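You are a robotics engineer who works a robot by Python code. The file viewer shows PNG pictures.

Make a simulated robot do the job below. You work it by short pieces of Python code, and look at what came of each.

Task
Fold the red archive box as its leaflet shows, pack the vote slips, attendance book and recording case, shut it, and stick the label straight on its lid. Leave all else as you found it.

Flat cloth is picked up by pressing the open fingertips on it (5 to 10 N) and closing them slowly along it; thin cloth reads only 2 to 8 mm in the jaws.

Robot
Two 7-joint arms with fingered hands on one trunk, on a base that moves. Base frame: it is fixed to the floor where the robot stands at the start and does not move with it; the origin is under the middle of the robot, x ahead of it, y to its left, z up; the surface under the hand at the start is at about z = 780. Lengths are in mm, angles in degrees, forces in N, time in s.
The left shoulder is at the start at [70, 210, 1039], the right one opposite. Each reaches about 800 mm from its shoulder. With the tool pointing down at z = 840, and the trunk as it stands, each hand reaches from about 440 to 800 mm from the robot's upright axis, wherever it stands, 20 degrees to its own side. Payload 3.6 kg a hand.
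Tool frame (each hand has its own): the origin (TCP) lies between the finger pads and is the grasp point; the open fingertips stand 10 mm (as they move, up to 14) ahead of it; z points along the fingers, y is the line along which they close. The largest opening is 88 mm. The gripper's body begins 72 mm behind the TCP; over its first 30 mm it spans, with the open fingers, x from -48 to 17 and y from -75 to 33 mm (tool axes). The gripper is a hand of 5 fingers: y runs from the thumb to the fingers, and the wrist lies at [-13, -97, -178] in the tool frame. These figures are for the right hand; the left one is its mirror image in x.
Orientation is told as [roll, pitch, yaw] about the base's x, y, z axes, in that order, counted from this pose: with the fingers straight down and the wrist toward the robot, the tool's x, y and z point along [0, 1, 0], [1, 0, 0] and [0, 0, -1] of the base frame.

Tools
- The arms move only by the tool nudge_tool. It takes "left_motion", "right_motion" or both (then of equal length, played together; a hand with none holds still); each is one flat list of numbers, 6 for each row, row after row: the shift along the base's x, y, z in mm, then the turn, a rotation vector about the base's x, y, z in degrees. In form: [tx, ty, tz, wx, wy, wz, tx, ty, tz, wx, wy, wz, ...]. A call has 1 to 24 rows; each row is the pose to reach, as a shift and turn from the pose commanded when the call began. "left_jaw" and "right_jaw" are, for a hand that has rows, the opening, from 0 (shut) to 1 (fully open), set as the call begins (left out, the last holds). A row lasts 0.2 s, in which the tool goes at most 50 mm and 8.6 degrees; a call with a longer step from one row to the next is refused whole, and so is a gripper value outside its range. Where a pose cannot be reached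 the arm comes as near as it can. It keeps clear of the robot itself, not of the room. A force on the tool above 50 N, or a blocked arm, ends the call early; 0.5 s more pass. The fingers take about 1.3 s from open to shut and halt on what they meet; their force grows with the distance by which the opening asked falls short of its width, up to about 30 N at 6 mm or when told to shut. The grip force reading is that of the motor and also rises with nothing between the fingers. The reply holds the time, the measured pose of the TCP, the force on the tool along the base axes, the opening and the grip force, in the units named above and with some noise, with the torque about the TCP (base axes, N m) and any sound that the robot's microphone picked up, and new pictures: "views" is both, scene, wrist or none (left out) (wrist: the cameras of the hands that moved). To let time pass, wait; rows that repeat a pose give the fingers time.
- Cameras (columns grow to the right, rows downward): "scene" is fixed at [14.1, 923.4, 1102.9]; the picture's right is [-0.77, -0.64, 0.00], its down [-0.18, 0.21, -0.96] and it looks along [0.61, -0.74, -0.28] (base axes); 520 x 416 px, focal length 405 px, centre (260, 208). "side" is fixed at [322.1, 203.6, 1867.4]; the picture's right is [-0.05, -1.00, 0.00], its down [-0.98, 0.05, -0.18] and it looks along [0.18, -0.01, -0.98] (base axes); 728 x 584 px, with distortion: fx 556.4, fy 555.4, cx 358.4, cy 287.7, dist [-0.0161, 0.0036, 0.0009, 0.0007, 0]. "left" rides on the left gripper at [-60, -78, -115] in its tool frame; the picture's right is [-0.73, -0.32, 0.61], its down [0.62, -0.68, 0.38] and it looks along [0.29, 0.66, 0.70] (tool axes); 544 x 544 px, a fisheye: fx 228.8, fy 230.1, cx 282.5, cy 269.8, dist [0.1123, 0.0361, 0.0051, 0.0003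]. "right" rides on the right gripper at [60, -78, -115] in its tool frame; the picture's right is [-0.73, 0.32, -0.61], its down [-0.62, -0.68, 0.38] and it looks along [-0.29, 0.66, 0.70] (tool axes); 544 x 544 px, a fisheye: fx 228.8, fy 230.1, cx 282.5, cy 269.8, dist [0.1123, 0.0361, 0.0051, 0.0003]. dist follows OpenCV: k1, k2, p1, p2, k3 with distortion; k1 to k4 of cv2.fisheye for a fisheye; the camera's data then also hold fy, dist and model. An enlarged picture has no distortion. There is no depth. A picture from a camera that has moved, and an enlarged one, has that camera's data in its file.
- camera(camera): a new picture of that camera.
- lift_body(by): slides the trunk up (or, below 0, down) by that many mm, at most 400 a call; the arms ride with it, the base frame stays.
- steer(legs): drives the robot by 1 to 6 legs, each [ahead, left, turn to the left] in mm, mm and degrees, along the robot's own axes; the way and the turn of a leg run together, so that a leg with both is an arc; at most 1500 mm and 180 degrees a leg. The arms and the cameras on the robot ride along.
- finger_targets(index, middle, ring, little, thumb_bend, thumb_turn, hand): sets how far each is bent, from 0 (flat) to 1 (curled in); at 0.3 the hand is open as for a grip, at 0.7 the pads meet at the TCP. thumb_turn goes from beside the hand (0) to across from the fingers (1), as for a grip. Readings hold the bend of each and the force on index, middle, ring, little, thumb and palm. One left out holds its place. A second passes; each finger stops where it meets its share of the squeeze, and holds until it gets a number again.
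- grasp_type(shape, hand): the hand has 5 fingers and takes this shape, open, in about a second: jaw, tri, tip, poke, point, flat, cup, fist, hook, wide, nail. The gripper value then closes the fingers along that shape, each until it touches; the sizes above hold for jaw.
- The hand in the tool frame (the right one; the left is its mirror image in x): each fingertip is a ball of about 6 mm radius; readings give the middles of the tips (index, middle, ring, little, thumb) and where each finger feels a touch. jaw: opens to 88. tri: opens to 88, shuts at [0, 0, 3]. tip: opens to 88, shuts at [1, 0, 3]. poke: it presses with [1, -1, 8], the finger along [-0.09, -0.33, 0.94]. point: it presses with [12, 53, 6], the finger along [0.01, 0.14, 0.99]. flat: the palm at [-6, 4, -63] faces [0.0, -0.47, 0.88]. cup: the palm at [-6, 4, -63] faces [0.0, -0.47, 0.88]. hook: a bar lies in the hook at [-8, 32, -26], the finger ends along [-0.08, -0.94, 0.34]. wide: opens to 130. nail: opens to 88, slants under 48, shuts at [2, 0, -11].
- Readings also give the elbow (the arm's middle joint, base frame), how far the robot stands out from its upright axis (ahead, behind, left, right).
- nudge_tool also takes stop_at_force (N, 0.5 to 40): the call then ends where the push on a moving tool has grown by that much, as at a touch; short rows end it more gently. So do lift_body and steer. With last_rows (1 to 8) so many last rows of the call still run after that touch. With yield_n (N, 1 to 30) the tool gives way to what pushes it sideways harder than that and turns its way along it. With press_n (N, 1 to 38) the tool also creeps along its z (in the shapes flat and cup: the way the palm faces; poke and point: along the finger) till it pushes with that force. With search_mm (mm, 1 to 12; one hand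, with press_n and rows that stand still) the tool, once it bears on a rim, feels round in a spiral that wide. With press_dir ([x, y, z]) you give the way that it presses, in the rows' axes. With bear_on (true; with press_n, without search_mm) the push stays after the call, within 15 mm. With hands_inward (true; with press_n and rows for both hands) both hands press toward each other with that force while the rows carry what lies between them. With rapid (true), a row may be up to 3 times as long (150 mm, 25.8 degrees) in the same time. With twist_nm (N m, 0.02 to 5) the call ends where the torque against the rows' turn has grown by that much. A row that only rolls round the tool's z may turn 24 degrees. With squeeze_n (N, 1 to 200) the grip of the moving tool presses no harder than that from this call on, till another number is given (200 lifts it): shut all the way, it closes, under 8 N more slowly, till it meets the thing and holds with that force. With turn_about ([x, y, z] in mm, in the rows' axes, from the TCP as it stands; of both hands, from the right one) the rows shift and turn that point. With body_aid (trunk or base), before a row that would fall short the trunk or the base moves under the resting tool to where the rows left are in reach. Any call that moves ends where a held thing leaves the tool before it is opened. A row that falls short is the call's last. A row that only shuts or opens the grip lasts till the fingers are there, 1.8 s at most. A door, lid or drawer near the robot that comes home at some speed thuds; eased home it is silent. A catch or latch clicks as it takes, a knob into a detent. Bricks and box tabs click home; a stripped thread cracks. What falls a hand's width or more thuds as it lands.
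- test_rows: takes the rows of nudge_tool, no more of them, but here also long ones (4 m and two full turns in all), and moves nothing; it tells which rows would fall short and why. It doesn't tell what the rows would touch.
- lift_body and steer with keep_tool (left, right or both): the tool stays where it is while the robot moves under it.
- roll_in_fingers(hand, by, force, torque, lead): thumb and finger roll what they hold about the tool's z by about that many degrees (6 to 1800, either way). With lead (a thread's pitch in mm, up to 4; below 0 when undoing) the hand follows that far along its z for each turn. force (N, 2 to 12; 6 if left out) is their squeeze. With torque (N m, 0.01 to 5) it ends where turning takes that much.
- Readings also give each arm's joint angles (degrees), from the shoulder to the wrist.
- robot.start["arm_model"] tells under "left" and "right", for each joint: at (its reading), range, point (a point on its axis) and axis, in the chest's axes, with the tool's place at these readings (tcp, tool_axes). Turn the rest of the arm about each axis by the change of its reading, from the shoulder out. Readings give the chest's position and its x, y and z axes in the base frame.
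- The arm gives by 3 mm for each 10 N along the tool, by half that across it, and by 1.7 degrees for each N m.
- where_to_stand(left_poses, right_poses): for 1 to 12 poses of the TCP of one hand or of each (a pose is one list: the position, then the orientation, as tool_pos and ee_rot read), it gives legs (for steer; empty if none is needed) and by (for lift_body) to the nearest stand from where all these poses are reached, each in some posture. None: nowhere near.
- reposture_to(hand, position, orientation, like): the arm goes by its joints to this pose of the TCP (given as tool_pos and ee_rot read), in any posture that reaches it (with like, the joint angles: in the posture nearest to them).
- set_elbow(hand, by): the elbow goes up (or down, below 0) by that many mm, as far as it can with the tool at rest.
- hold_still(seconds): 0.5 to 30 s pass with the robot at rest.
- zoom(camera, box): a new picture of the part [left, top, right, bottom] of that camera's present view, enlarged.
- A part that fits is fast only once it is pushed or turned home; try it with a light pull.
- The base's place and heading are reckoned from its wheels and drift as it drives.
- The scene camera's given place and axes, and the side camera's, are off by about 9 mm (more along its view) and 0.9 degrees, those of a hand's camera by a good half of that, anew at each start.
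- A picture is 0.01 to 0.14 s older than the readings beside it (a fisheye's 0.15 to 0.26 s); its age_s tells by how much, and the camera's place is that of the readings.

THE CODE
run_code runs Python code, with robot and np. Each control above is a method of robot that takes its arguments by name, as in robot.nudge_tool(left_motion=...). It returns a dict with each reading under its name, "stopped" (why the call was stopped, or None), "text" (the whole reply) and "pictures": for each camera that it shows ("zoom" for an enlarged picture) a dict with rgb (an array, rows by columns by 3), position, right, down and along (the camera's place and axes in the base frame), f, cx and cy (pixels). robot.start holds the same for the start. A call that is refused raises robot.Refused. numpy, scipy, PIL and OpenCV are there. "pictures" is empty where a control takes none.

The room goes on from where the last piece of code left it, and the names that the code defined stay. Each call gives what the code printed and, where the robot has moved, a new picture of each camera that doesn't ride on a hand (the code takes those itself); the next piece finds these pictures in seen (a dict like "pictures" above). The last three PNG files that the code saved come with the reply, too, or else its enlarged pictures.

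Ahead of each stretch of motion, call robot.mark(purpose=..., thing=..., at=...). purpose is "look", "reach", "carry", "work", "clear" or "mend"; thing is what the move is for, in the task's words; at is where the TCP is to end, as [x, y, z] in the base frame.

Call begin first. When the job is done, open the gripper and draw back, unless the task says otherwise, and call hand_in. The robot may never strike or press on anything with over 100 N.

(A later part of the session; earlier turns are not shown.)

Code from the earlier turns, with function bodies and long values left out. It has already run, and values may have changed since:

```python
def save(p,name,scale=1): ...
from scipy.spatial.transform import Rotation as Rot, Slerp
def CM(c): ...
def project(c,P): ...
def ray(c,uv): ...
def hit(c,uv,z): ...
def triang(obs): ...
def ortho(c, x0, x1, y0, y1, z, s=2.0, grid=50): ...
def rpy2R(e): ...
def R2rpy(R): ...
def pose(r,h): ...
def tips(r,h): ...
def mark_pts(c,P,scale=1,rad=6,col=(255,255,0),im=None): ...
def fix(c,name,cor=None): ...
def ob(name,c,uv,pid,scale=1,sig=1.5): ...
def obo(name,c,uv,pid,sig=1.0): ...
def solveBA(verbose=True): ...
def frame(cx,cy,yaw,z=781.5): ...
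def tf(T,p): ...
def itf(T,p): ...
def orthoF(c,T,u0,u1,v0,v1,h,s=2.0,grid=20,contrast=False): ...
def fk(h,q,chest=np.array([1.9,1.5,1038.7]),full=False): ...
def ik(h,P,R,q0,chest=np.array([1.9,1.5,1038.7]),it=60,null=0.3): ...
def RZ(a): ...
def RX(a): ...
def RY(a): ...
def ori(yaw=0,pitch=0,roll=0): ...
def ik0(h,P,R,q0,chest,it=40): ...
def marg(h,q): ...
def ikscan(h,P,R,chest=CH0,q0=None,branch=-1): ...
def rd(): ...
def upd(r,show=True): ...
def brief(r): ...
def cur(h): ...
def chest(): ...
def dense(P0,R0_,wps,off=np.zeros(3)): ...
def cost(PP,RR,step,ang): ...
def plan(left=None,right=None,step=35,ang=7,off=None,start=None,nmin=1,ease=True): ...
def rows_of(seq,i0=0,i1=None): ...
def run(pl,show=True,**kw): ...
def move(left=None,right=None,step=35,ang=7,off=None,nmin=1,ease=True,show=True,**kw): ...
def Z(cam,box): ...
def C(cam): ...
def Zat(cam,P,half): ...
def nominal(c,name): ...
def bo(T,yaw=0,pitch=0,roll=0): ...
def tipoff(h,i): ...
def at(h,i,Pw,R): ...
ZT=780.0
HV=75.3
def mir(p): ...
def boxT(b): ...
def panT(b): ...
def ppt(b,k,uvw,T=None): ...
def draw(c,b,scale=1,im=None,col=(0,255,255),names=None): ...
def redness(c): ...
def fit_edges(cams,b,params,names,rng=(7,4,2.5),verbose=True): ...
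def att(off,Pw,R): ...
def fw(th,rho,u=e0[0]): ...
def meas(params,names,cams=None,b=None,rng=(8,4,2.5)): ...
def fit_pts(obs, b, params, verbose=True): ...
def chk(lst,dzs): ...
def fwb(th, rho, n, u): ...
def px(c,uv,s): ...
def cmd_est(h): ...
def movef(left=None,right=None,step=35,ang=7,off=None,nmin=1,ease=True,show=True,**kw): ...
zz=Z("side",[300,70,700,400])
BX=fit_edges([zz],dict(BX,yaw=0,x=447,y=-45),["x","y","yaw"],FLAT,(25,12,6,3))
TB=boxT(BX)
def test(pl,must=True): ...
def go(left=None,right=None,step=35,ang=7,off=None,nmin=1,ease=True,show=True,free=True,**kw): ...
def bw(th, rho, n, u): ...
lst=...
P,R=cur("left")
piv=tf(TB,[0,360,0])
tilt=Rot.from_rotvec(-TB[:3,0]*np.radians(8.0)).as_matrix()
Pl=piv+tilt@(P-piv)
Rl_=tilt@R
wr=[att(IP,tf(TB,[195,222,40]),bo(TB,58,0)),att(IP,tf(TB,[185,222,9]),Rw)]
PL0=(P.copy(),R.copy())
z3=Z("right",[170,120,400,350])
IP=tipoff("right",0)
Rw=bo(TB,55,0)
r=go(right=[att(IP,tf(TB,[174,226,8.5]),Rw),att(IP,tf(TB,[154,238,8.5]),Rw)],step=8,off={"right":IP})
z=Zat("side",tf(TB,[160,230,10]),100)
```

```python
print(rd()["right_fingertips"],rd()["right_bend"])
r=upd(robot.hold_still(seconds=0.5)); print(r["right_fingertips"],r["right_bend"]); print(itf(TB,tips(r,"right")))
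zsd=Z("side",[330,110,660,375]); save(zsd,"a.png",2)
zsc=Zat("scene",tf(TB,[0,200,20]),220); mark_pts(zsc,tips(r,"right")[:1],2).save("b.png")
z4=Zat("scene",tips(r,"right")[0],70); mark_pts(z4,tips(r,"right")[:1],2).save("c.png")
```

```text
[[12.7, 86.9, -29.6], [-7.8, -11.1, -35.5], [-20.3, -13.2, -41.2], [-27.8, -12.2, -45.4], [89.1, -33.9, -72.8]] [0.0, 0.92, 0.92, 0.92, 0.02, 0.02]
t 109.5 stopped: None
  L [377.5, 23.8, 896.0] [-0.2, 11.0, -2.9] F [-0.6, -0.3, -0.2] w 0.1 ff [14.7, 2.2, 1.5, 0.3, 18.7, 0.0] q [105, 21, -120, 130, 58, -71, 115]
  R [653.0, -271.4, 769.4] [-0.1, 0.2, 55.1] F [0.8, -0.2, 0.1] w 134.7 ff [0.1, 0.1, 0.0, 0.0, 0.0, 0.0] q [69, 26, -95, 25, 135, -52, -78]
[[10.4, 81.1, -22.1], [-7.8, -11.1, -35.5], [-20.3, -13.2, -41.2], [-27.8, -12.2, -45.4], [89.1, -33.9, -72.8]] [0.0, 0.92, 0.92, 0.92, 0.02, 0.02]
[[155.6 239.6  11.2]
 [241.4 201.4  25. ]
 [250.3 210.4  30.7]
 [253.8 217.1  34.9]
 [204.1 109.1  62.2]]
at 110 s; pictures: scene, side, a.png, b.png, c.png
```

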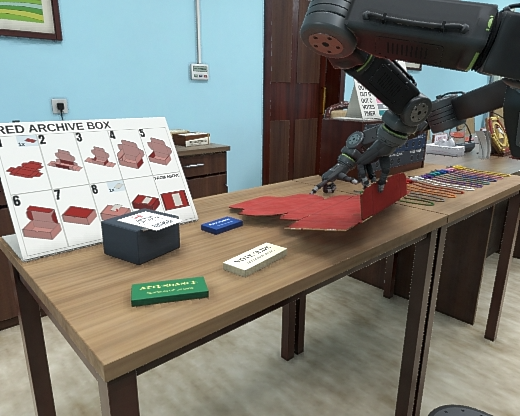

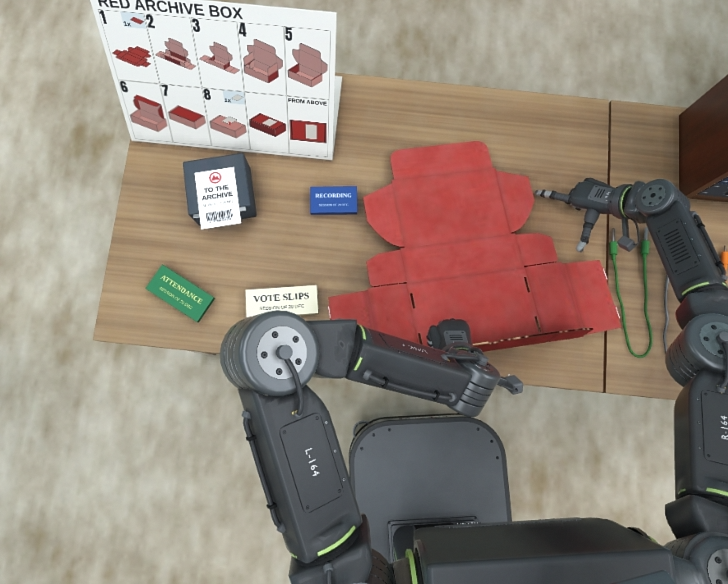

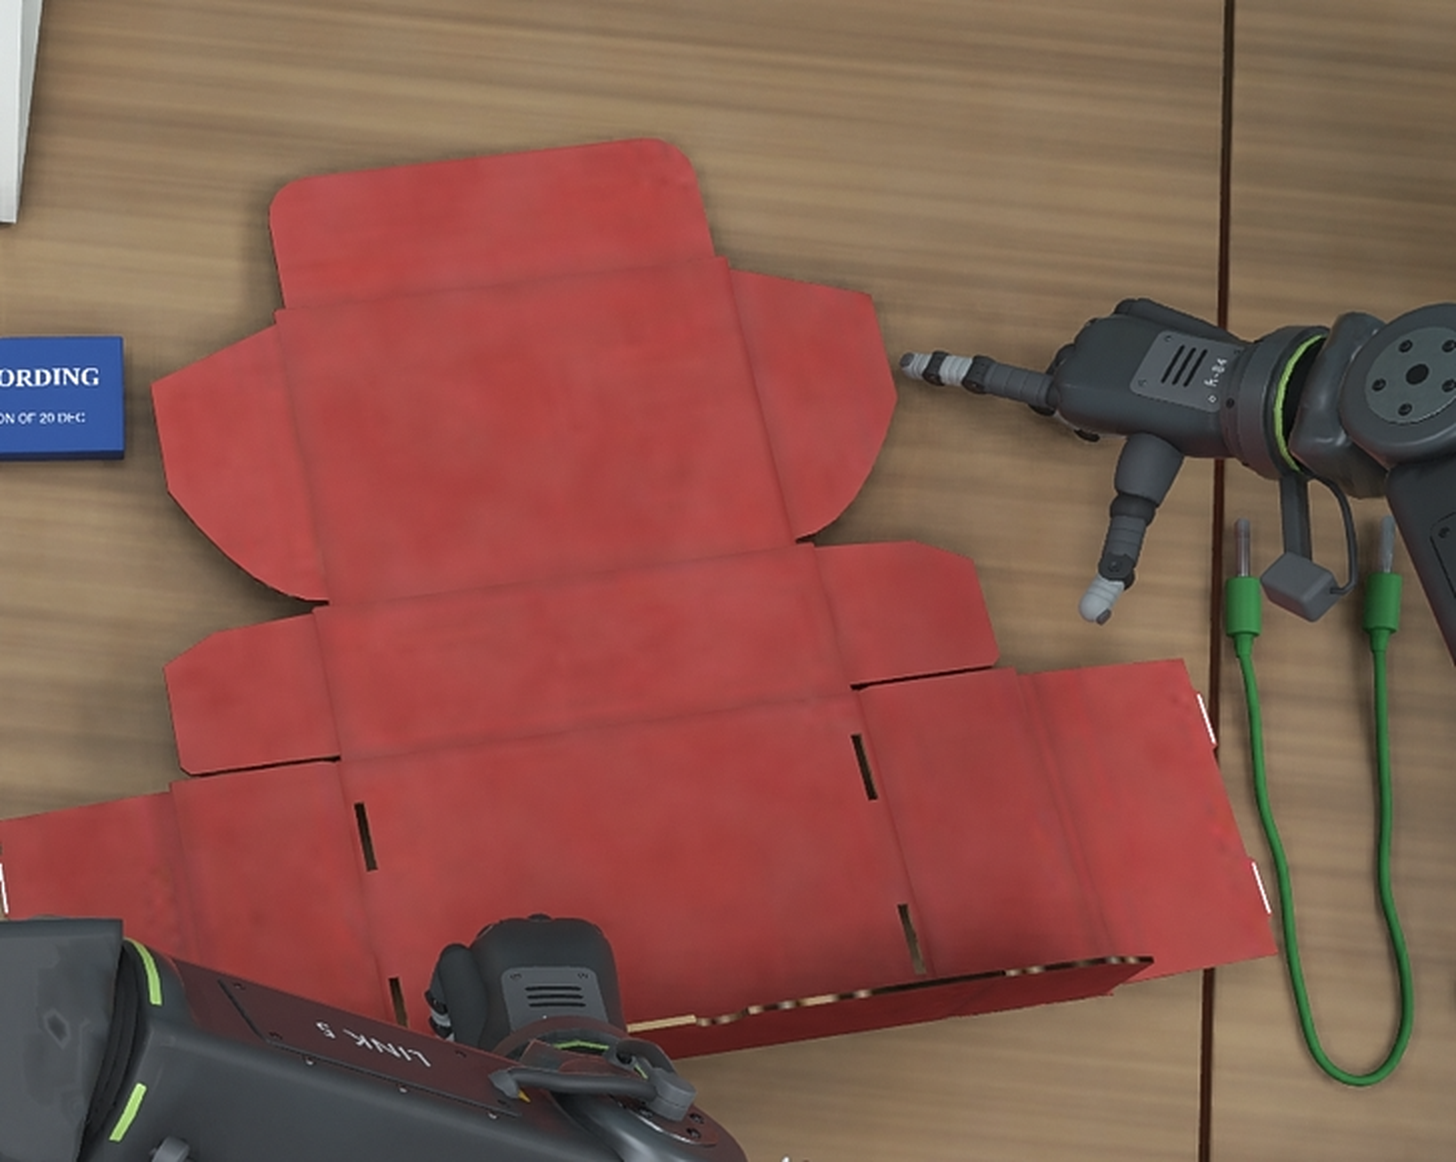

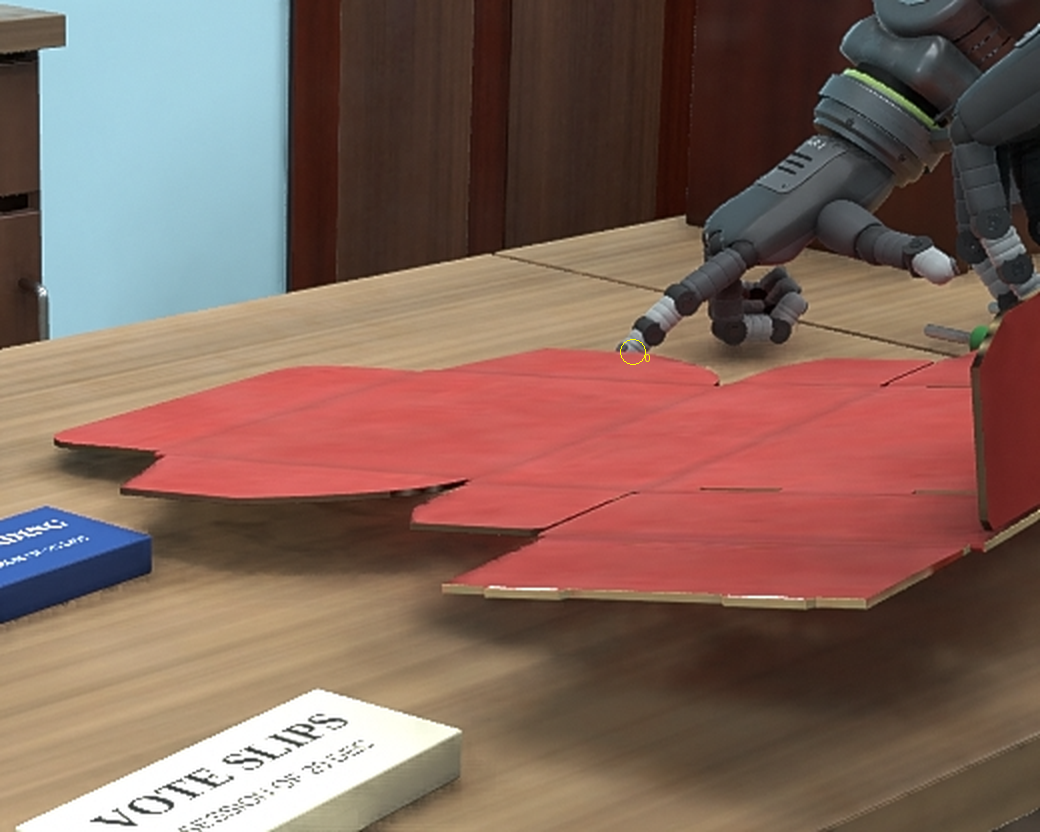

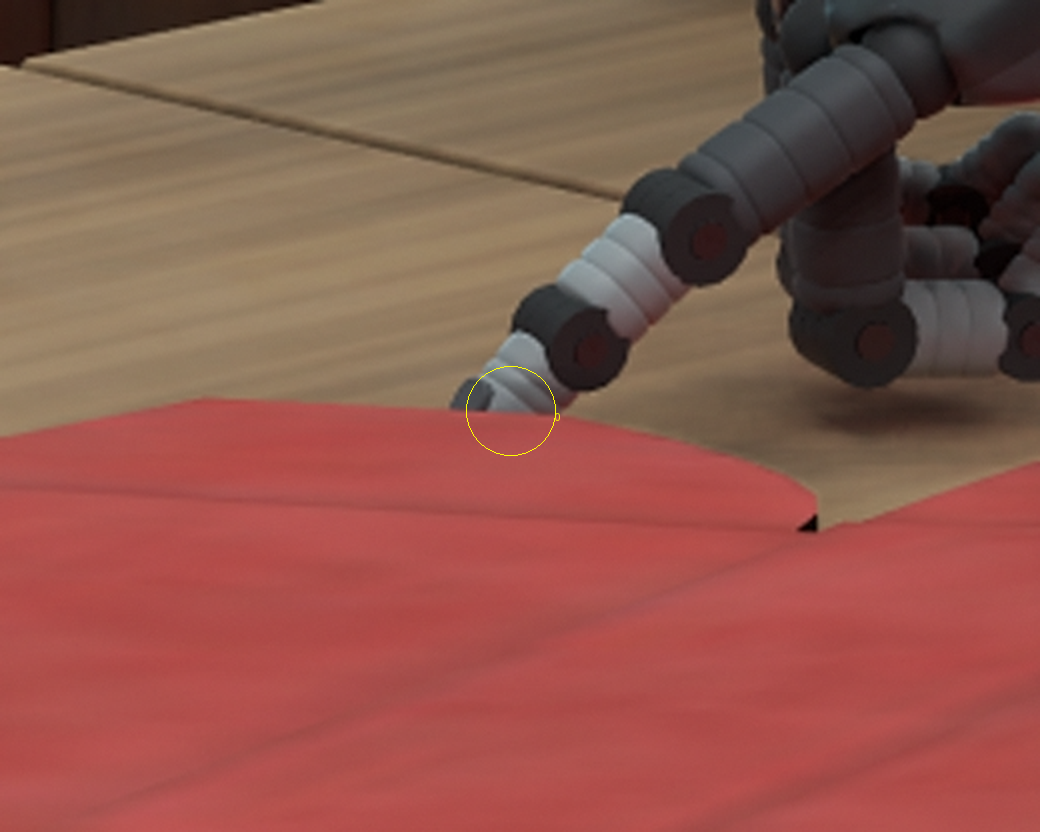

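```python
def tri(*a): return triang([(c,px(c,uv,s)) for c,uv,s in a])
for nm,p in (("dR far",tri((zsd,(870,295),2),(z4,(205,399),2))),("dR near",tri((zsd,(897,393),2),(z4,(555,413),2))),
 ("dL far",tri((zsd,(152,384),2),(zsc,(121,489),2))),("eBL",tri((zsd,(163,667),2),(zsc,(412,522),2))),("dR root",tri((zsd,(797,541),2),(z4,(800,531),2)))):
    print(nm,p,itf(TB,p))
print(cur("left")[0],rd()["left_fingertips"],rd()["left_touch"])
```

```text
dR far [ 727.4 -180.6  790.4] [137.5 276.2  10.4]
dR near [ 676.6 -186.3  795.7] [143.  225.4  15.7]
dL far [695.4 159.8 805.4] [-203.   245.8   25.4]
eBL [558.  162.4 821. ] [-206.3  108.4   41. ]
dR root [ 606.7 -130.1  802.8] [ 86.5 155.7  22.8]
[377.5  23.8 896. ] [[-5.2, 4.1, 3.8], [9.0, 2.9, 1.1], [22.5, 0.7, -1.9], [35.2, -1.2, -9.7], [0.7, -5.7, 1.8]] [[-5.3, 1.1, 3.9], [9.3, -1.6, 3.4], [22.5, -2.0, -1.0], None, [-0.6, -3.6, 1.6]]
at 110 s; pictures: none, as the robot has not moved
```

```python
P,R=cur("left"); IP=np.array([10.6,81.0,-21.0])
Rr=Rot.from_rotvec(-TB[:3,1]*np.radians(6)).as_matrix()@Rot.from_rotvec(-TB[:3,0]*np.radians(2)).as_matrix()
robot.mark(purpose="mend",thing="red archive box: tip it up to get under the lid",at=(P+[0,0,18]).round().tolist())
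r=go(left=[(P+[0,0,18],Rr@R)],right=[att(IP,tf(TB,[158,236,8]),bo(TB,55,0))],step=6,ang=2)
print(r["right_fingertips"][0],itf(TB,tips(r,"right"))[0])
zsd=Z("side",[330,110,660,375]); save(zsd,"a.png",2)
z4=Zat("scene",tips(r,"right")[0],70); mark_pts(z4,tips(r,"right")[:1],2).save("c.png")
```

```text
t 111.3 stopped: None
  L [376.9, 23.7, 914.0] [-6.6, 12.9, -4.3] F [0.2, 0.4, 0.6] w 0.1 ff [15.0, 3.0, 0.4, 0.2, 18.6, 0.1] q [106, 27, -118, 132, 59, -66, 113]
  R [650.0, -274.4, 766.1] [-0.1, -0.2, 54.9] F [0.4, -0.2, 0.3] w 134.8 ff [0.0, 0.1, 0.1, 0.0, 0.1, 0.0] q [68, 28, -95, 27, 135, -51, -78]
  > left joints allow a turn about the tool's z of: [50.0, -130.0]
  > right joints allow a turn about the tool's z of: [30.0, 0.0]
[9.9, 81.3, -20.7] [159.  237.3   7.1]
at 111 s; pictures: scene, side, a.png, c.png
```

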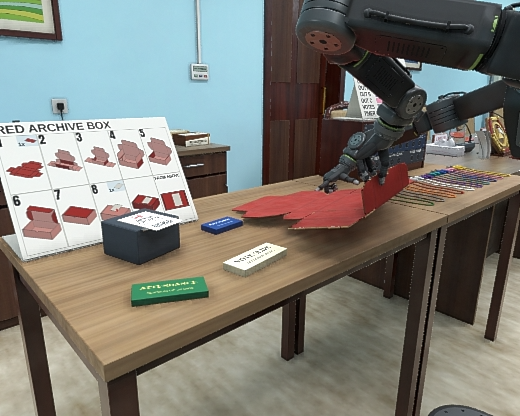

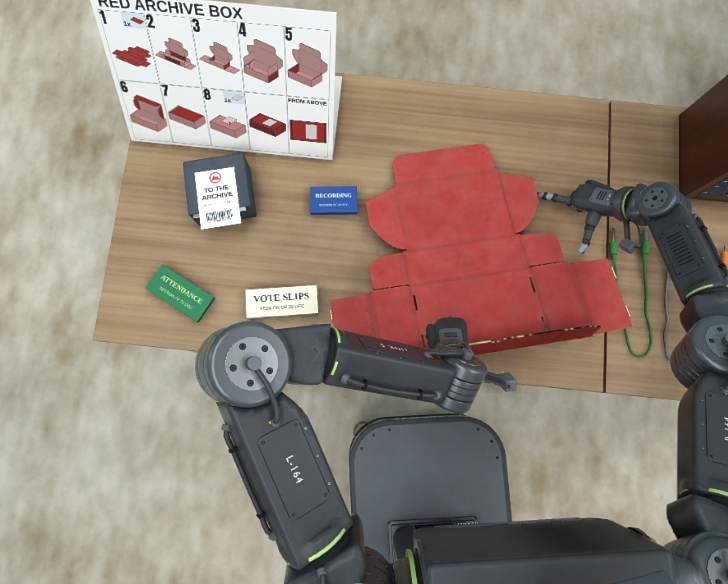

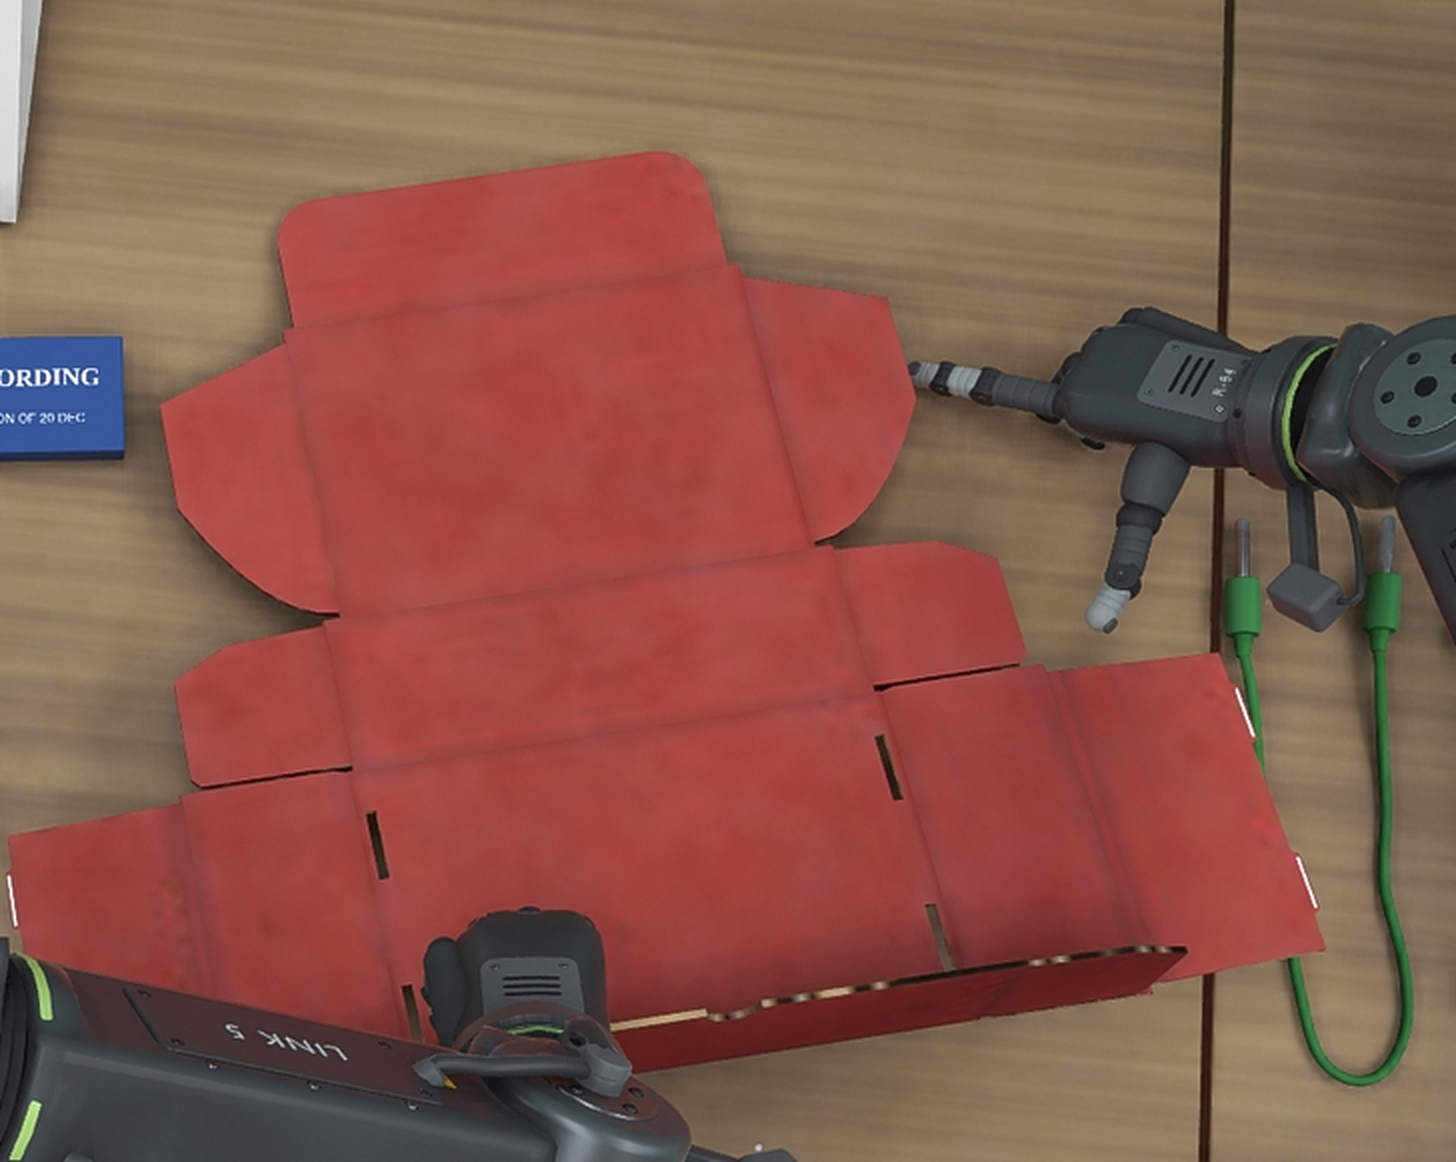

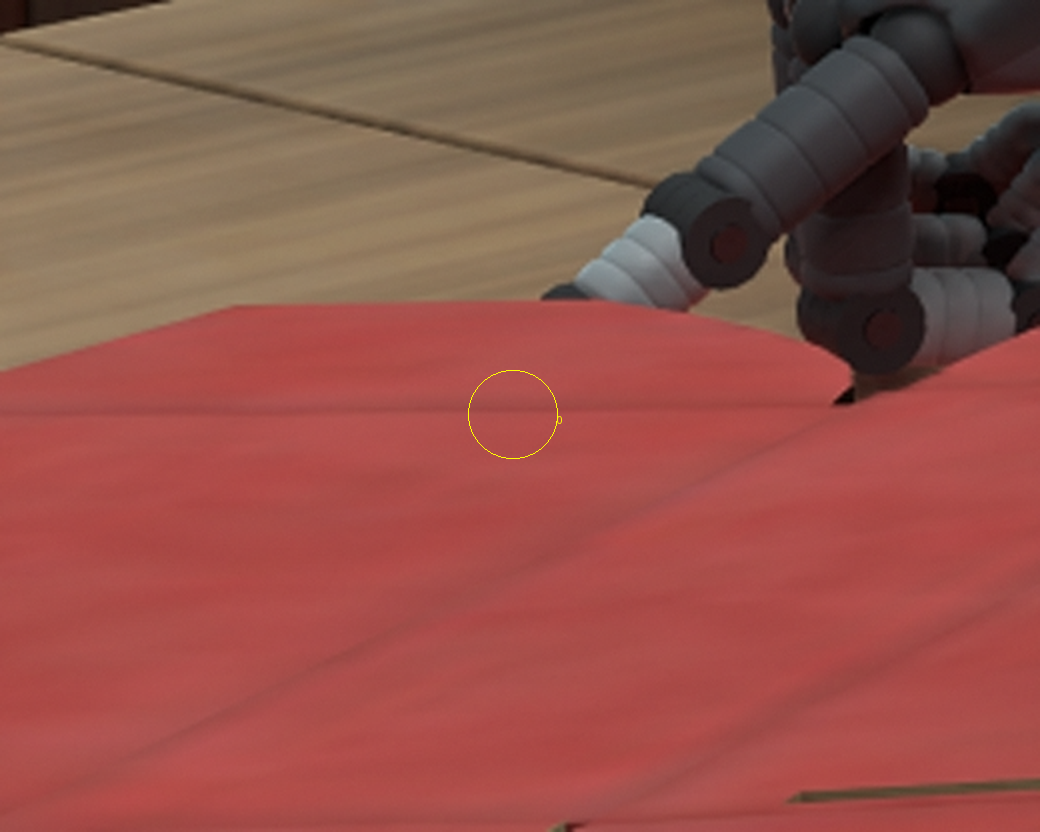

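```python
print(itf(TB,tri((zsd,(888,298),2),(z4,(233,305),2))),itf(TB,tri((zsd,(916,398),2),(z4,(598,302),2))))
robot.mark(purpose="reach",thing="red archive box: lid's right flap",at=att(IP,tf(TB,[131,244,9]),bo(TB,55,0))[0].round().tolist())
r=go(right=[att(IP,tf(TB,[131,244,8.5]),bo(TB,55,0))],step=9,show=False)
print(r["right_fingertips"][0],itf(TB,tips(r,"right"))[0])
robot.mark(purpose="carry",thing="red archive box: set it down",at=PL0[0].round().tolist())
r=go(left=[(PL0[0]+[3,0,1],RY(3)@PL0[1])],step=14,ang=3)
print(r["right_fingertips"][0],itf(TB,tips(r,"right"))[0],r.get("right_touch"))
zsd=Z("side",[300,110,660,398]); b_=fit_edges([zsd],dict(BX,yaw=5,x=458,y=-38),["x","y","yaw"],["iL","iR","SL","SR","eBL","eBR"],(20,10,5,3)); draw(zsd,b_,2).save("a.png")
zsc=Zat("scene",tf(TB,[0,120,20]),260); draw(zsc,b_,2).save("b.png")
```

```text
[142.3 270.9  19.9] [147.2 218.4  27.8]
[10.0, 80.0, -19.9] [130.4 243.    7.7]
t 115.8 stopped: None
  L [374.5, 23.5, 836.7] [0.0, 5.9, -2.5] F [0.1, 0.4, -1.1] w 0.1 ff [17.4, 2.1, 0.7, 0.0, 20.1, 0.0] q [96, 17, -126, 128, 42, -75, 124]
  R [656.6, -245.8, 768.3] [0.2, -0.2, 55.5] F [0.5, -0.7, 0.4] w 134.2 ff [0.8, 0.0, 0.0, 0.1, 0.0, 0.1] q [70, 25, -99, 27, 138, -49, -76]
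  > left joints allow a turn about the tool's z of: [70.0, -100.0]
[8.7, 77.0, -17.0] [134.3 241.9   5.6] [[13.2, 79.5, -23.3], None, None, None, None]
fit n=133 med=0.56 {'x': 455.1, 'y': -38.8, 'yaw': 8.4}
at 116 s; pictures: scene, side, a.png, b.png
```

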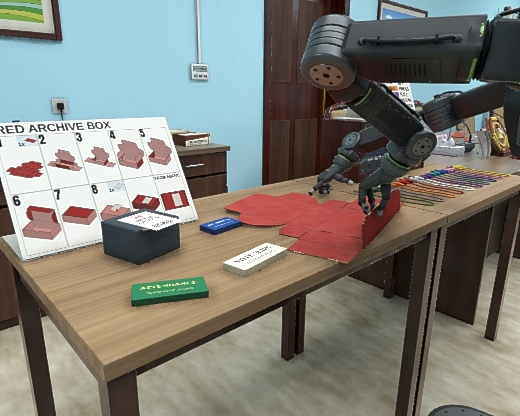

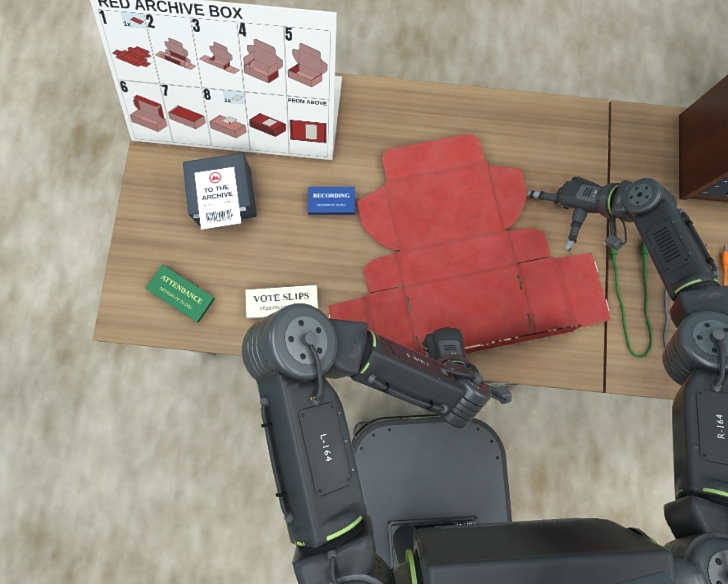

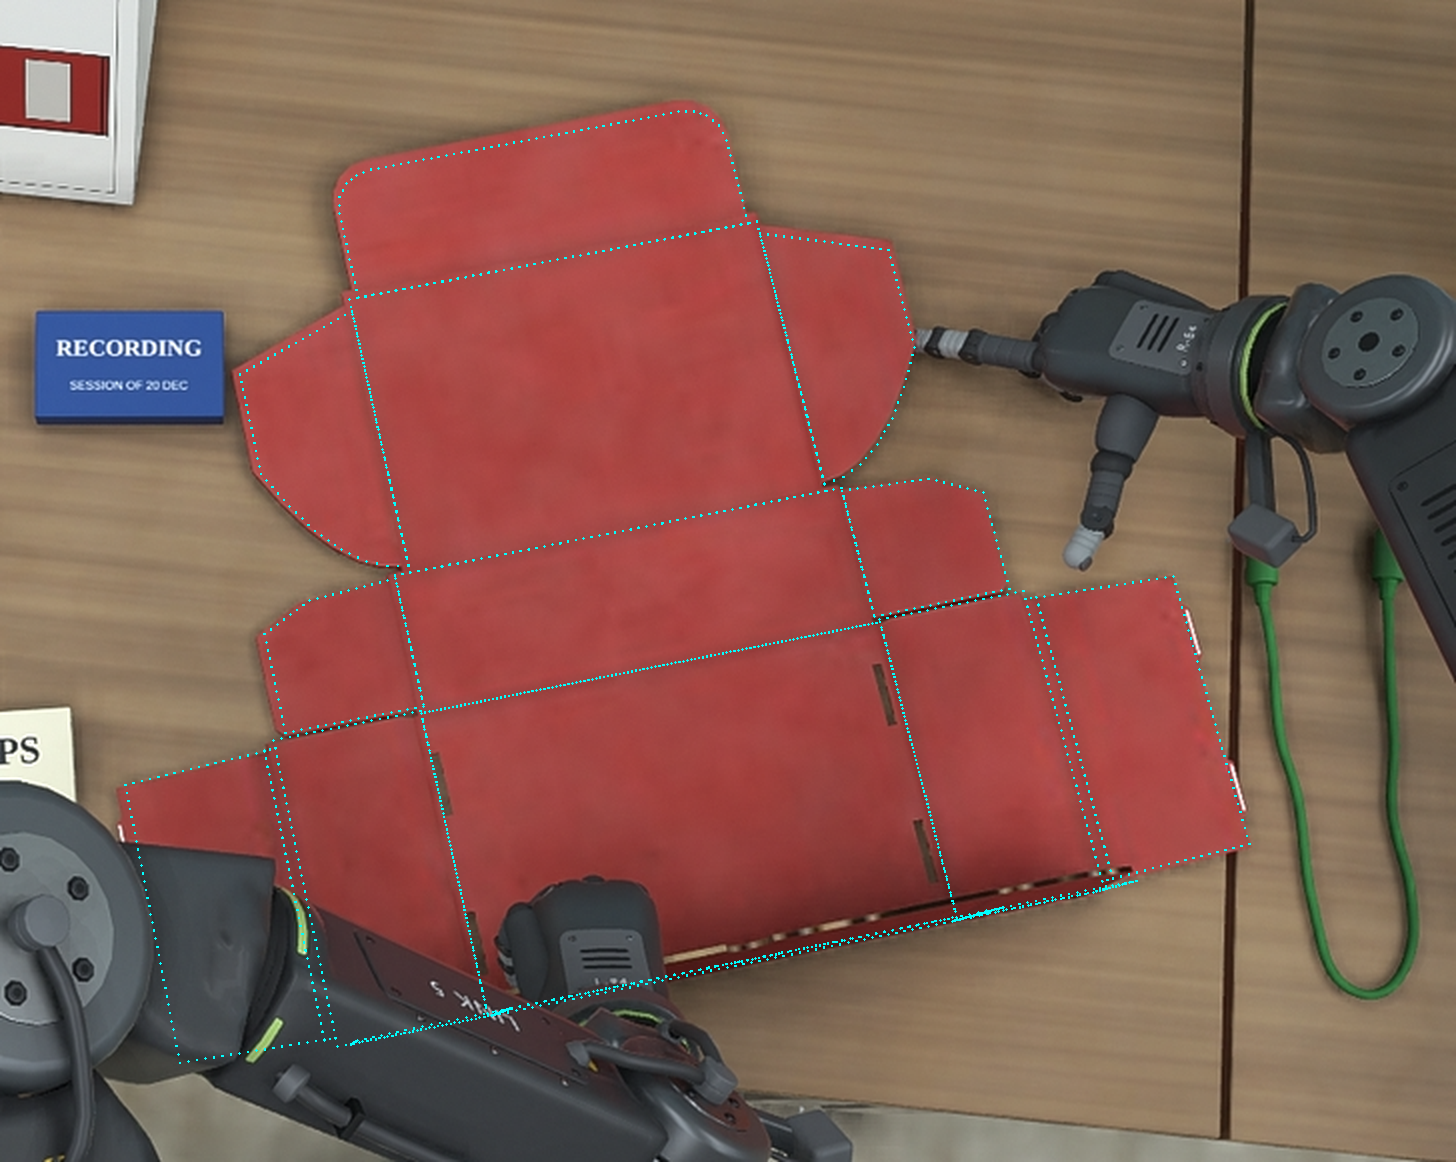

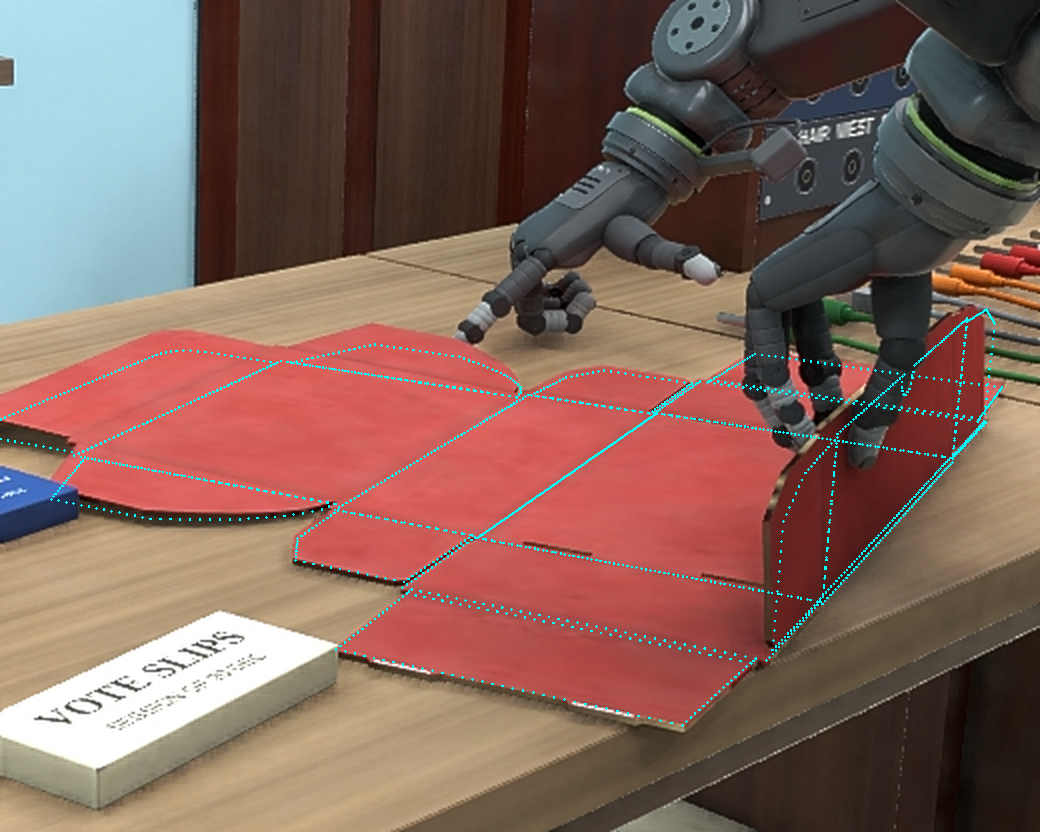

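```python
BX.update(x=b_["x"],y=b_["y"],yaw=b_["yaw"]); TB=boxT(BX)
P,R=cur("left")
robot.mark(purpose="clear",thing="red archive box: front wall",at=(P+[0,0,38]).round().tolist())
upd(robot.nudge_tool(left_motion=[0]*6,left_jaw=0.45,squeeze_n=200),False)
Rh=bo(TB,-45,-1); Ph=tf(TB,[-25,0,0])
robot.mark(purpose="reach",thing="red archive box: hold the base down",at=[Ph[0],Ph[1],792])
r=go(left=[(P+[3,0,30],R),(tf(TB,[-50,-35,92]),bo(TB,-28,2)),(tf(TB,[-27,-2,62]),Rh),([Ph[0],Ph[1],795],Rh)],step=25,ang=7,left_jaw=1.0)
r=upd(robot.nudge_tool(left_motion=[0]*18,press_n=16,bear_on=True))
print(itf(TB,tips(r,"left"))); print(r["right_fingertips"][0],itf(TB,tips(r,"right"))[0],r.get("right_touch"))
zsd=Z("side",[300,110,660,398]); b_=fit_edges([zsd],BX,["x","y","yaw"],["iL","iR","SL","SR","eBL","eBR"],(10,5,3)); draw(zsd,b_,2).save("a.png")
z4=Zat("side",tips(r,"right")[0],60); mark_pts(z4,tips(r,"right")[:1],1.3).save("b.png")
```

```text
t 120.2 stopped: None
  L [451.7, -15.4, 795.4] [0.0, -0.9, -36.3] F [0.4, 0.6, 0.2] w 80.9 ff [0.0, 0.1, 0.0, 0.1, 0.1, 0.0] q [90, 19, -128, 109, 26, -44, 92]
  R [657.1, -245.6, 768.0] [0.2, -0.1, 55.5] F [-0.6, -1.3, -0.2] w 134.6 ff [0.0, 0.0, 0.0, 0.1, 0.1, 0.1] q [70, 25, -98, 27, 137, -49, -76]
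  > left joints allow a turn about the tool's z of: [150.0, -140.0]
t 121.5 stopped: None
  L [452.5, -13.8, 789.4] [0.1, -1.7, -36.0] F [0.7, 1.3, 17.7] w 85.2 ff [0.0, 11.3, 0.0, 0.1, 6.3, 0.0] q [88, 19, -128, 108, 24, -44, 92]
  R [655.9, -245.8, 768.5] [0.1, -0.2, 55.5] F [0.3, -0.1, -1.2] w 134.2 ff [0.1, 0.0, 0.0, 0.1, 0.1, 0.0] q [70, 24, -98, 26, 137, -50, -76]
  > left joints allow a turn about the tool's z of: [50.0, -140.0]
[[ 13.3  31.8   7.9]
 [  2.4  43.6   9.2]
 [ -6.4  53.6  10.4]
 [-18.2  61.2  27. ]
 [-61.1 -36.6   7.5]]
[9.8, 79.2, -19.5] [169.5 215.    8.3] None
fit n=157 med=0.67 {'x': 457.5, 'y': -36.5, 'yaw': 9.7}
at 122 s; pictures: scene, side, a.png, b.png
```

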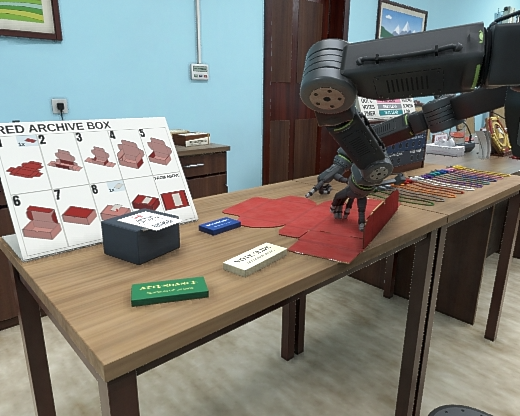

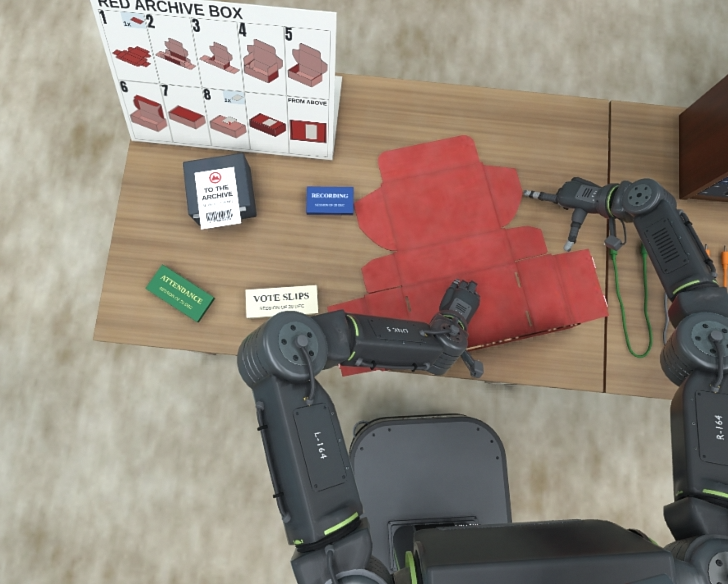

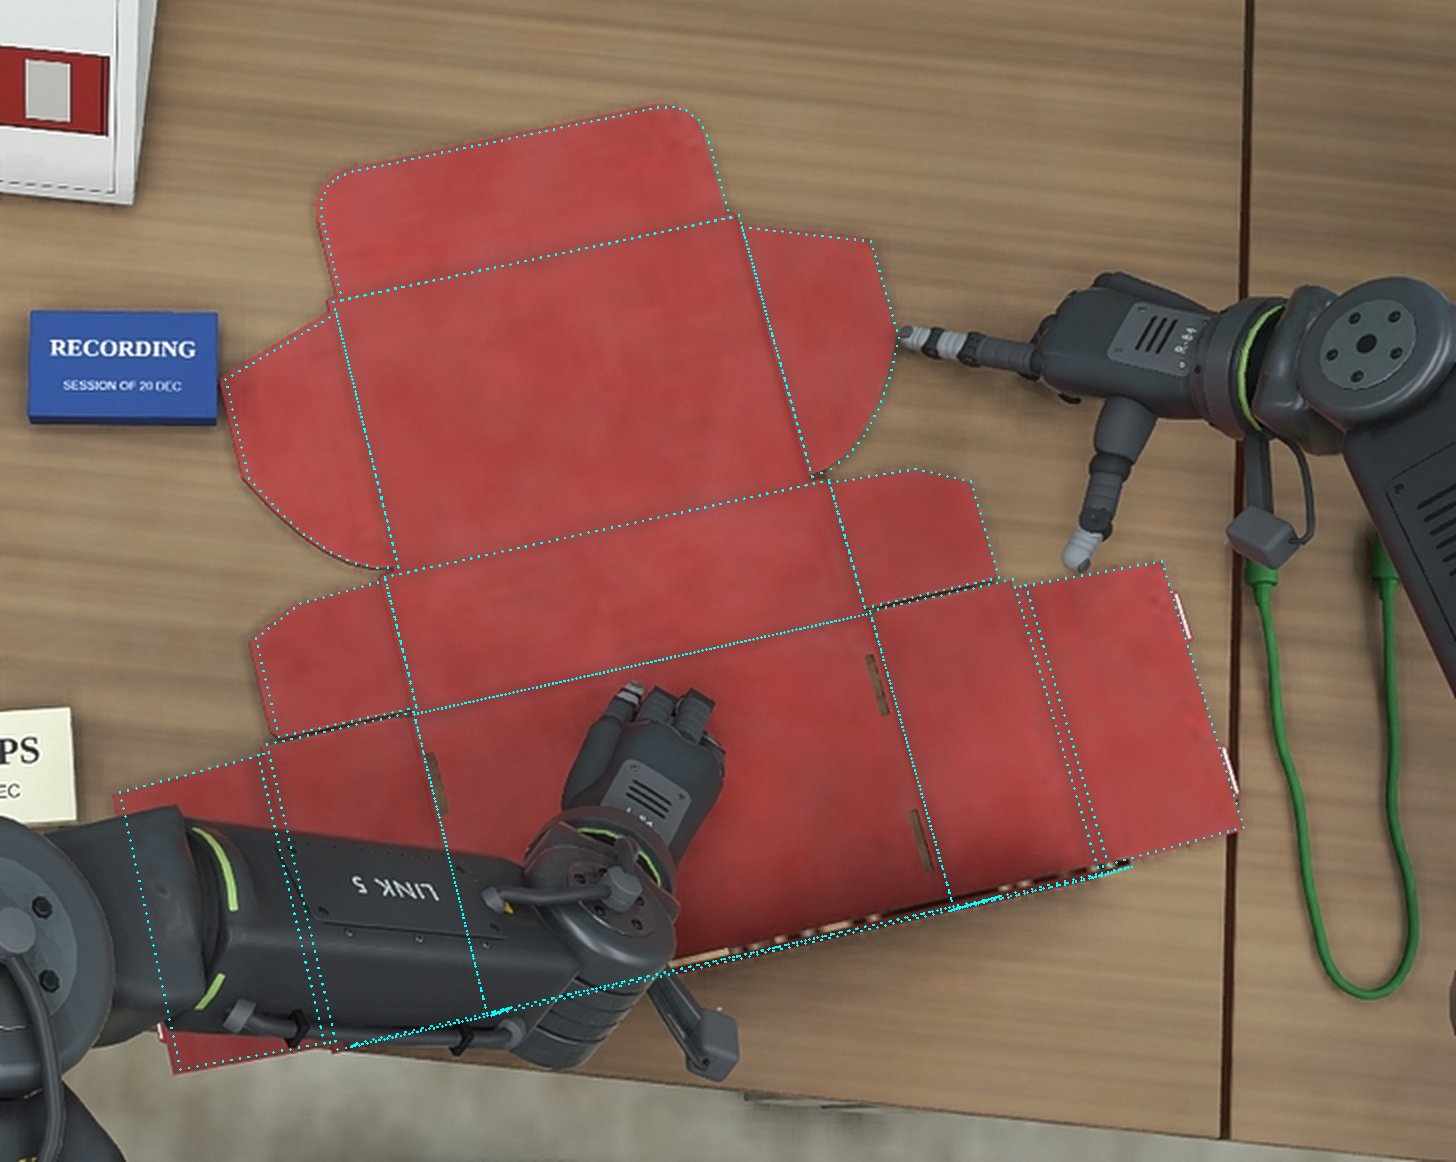

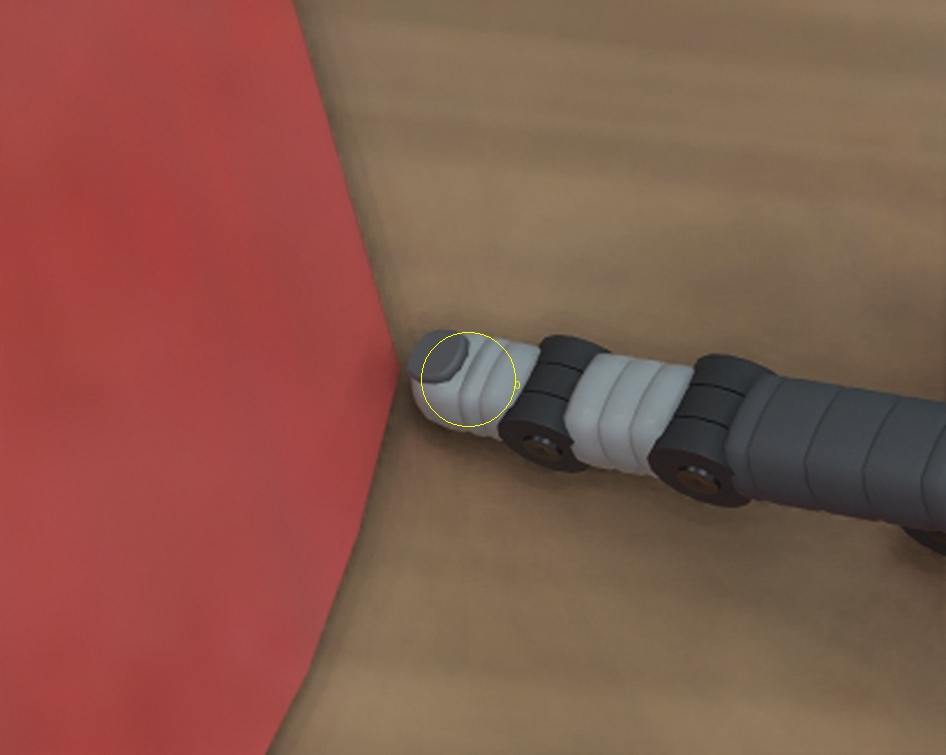

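```python
BX.update(x=b_["x"],y=b_["y"],yaw=b_["yaw"]); TB=boxT(BX)
IXR=np.array([2.1,23.7,-10.5])
lst=[("right","far edge",att(IXR,tf(TB,[135,288,7]),bo(TB,-19,-13))),("right","far edge y-10",att(IXR,tf(TB,[130,290,7]),bo(TB,-10,-15)))]+[("right","th%d"%t,att(IXR,bw(t,200,8,135),bo(TB,y,p))) for t,y,p in ((45,-10,-13),(90,0,-5),(128,25,0))]
chk(lst,(60,120))
print(robot.test_rows(right_motion=rows_of([cur("right"),lst[0][2]]))["text"])
```

```text
trunk 60
   right far edge [ 743. -120.  771.] ([72, 12, -90, 44, 32, -45, 69], 35)
   right far edge y-10 [ 745. -118.  771.] ([71, 15, -90, 47, 33, -37, 62], 38)
   right th45 [ 679. -134.  902.] ([92, 33, -101, 85, 45, -55, 71], 26)
   right th90 [ 540. -162.  969.] ([118, 50, -117, 116, 65, -56, 67], 25)
   right th128 [ 421. -192.  934.] ([131, 69, -133, 135, 76, -46, 35], 9)
trunk 120
   right far edge [ 743. -120.  771.] ([63, 2, -75, 24, 21, -35, 62], 22)
   right far edge y-10 [ 745. -118.  771.] ([65, 7, -89, 29, 32, -27, 61], 27)
   right th45 [ 679. -134.  902.] ([77, 32, -89, 82, 34, -55, 68], 26)
   right th90 [ 540. -162.  969.] ([111, 50, -119, 117, 54, -53, 74], 27)
   right th128 [ 421. -192.  934.] ([32, 64, -35, 134, 60, -71, 22], 10)
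every row is in reach
right fingertips at the last pose, as now bent (base frame): [[818.0, -122.0, 807.0], [724.0, -125.0, 803.0], [719.0, -136.0, 807.0], [717.0, -144.0, 811.0], [710.0, -23.0, 834.0]]
at 122 s; pictures: scene, side
```

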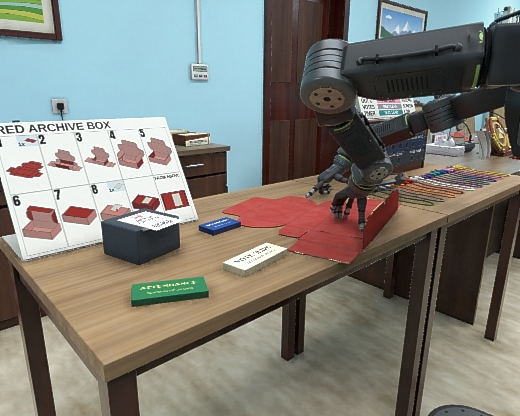

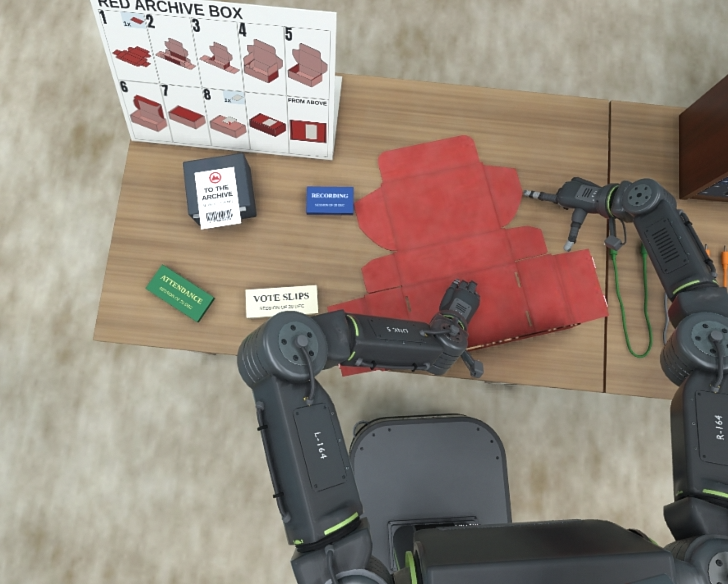

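```python
P,R=cur("right"); Rn=bo(TB,-18,-13)
robot.mark(purpose="mend",thing="red archive box: back wall and lid",at=att(IXR,tf(TB,[136,292,7]),Rn)[0].round().tolist())
r=go(right=[(P+[0,-5,25],R),att(IXR,tf(TB,[150,265,75]),bo(TB,10,-5))],step=35,ang=8,show=False)
upd(robot.grasp_type(shape="nail",hand="right"),False)
r=go(right=[att(IXR,tf(TB,[138,294,48]),Rn)],step=12,ang=4,right_jaw=0.42,show=False)
r=upd(robot.hold_still(seconds=1.0),False); print(r["right_fingertips"],r["right_bend"])
r=upd(robot.finger_targets(hand="right",thumb_bend=0.2,thumb_turn=0.2)); print(r["right_fingertips"],r["right_bend"])
z=Zat("scene",tips(r,"right")[0],60); mark_pts(z,tips(r,"right"),2).save("a.png")
z3=C("right"); draw(z3,BX,2,im=mark_pts(z3,tips(r,"right"),2)).save("b.png")
```

```text
[[1.6, 24.0, -10.8], [-6.5, -3.0, -39.7], [-21.1, -5.9, -45.7], [-31.4, -7.0, -50.9], [1.1, -25.4, -11.6]] [0.62, 0.93, 0.95, 0.96, 0.4, 1.0]
t 130.7 stopped: None
  L [453.1, -13.0, 790.3] [0.2, -1.8, -36.2] F [-0.3, 0.2, 16.4] w 78.5 ff [0.1, 11.2, 0.0, 0.0, 5.3, 0.0] q [88, 20, -128, 108, 24, -44, 92]
  R [752.3, -121.7, 811.5] [0.2, -12.8, -8.2] F [-0.1, -1.4, 0.0] w 73.2 ff [0.0, 0.0, 0.1, 0.0, 0.0, 0.0] q [81, 2, -137, 33, 66, -27, 81]
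[[1.6, 24.0, -10.8], [-6.5, -3.0, -39.7], [-21.1, -5.9, -45.7], [-31.4, -7.0, -50.9], [37.6, -55.8, -8.7]] [0.62, 0.93, 0.95, 0.96, 0.35, 0.7]
at 132 s; pictures: scene, side, a.png, b.png
```

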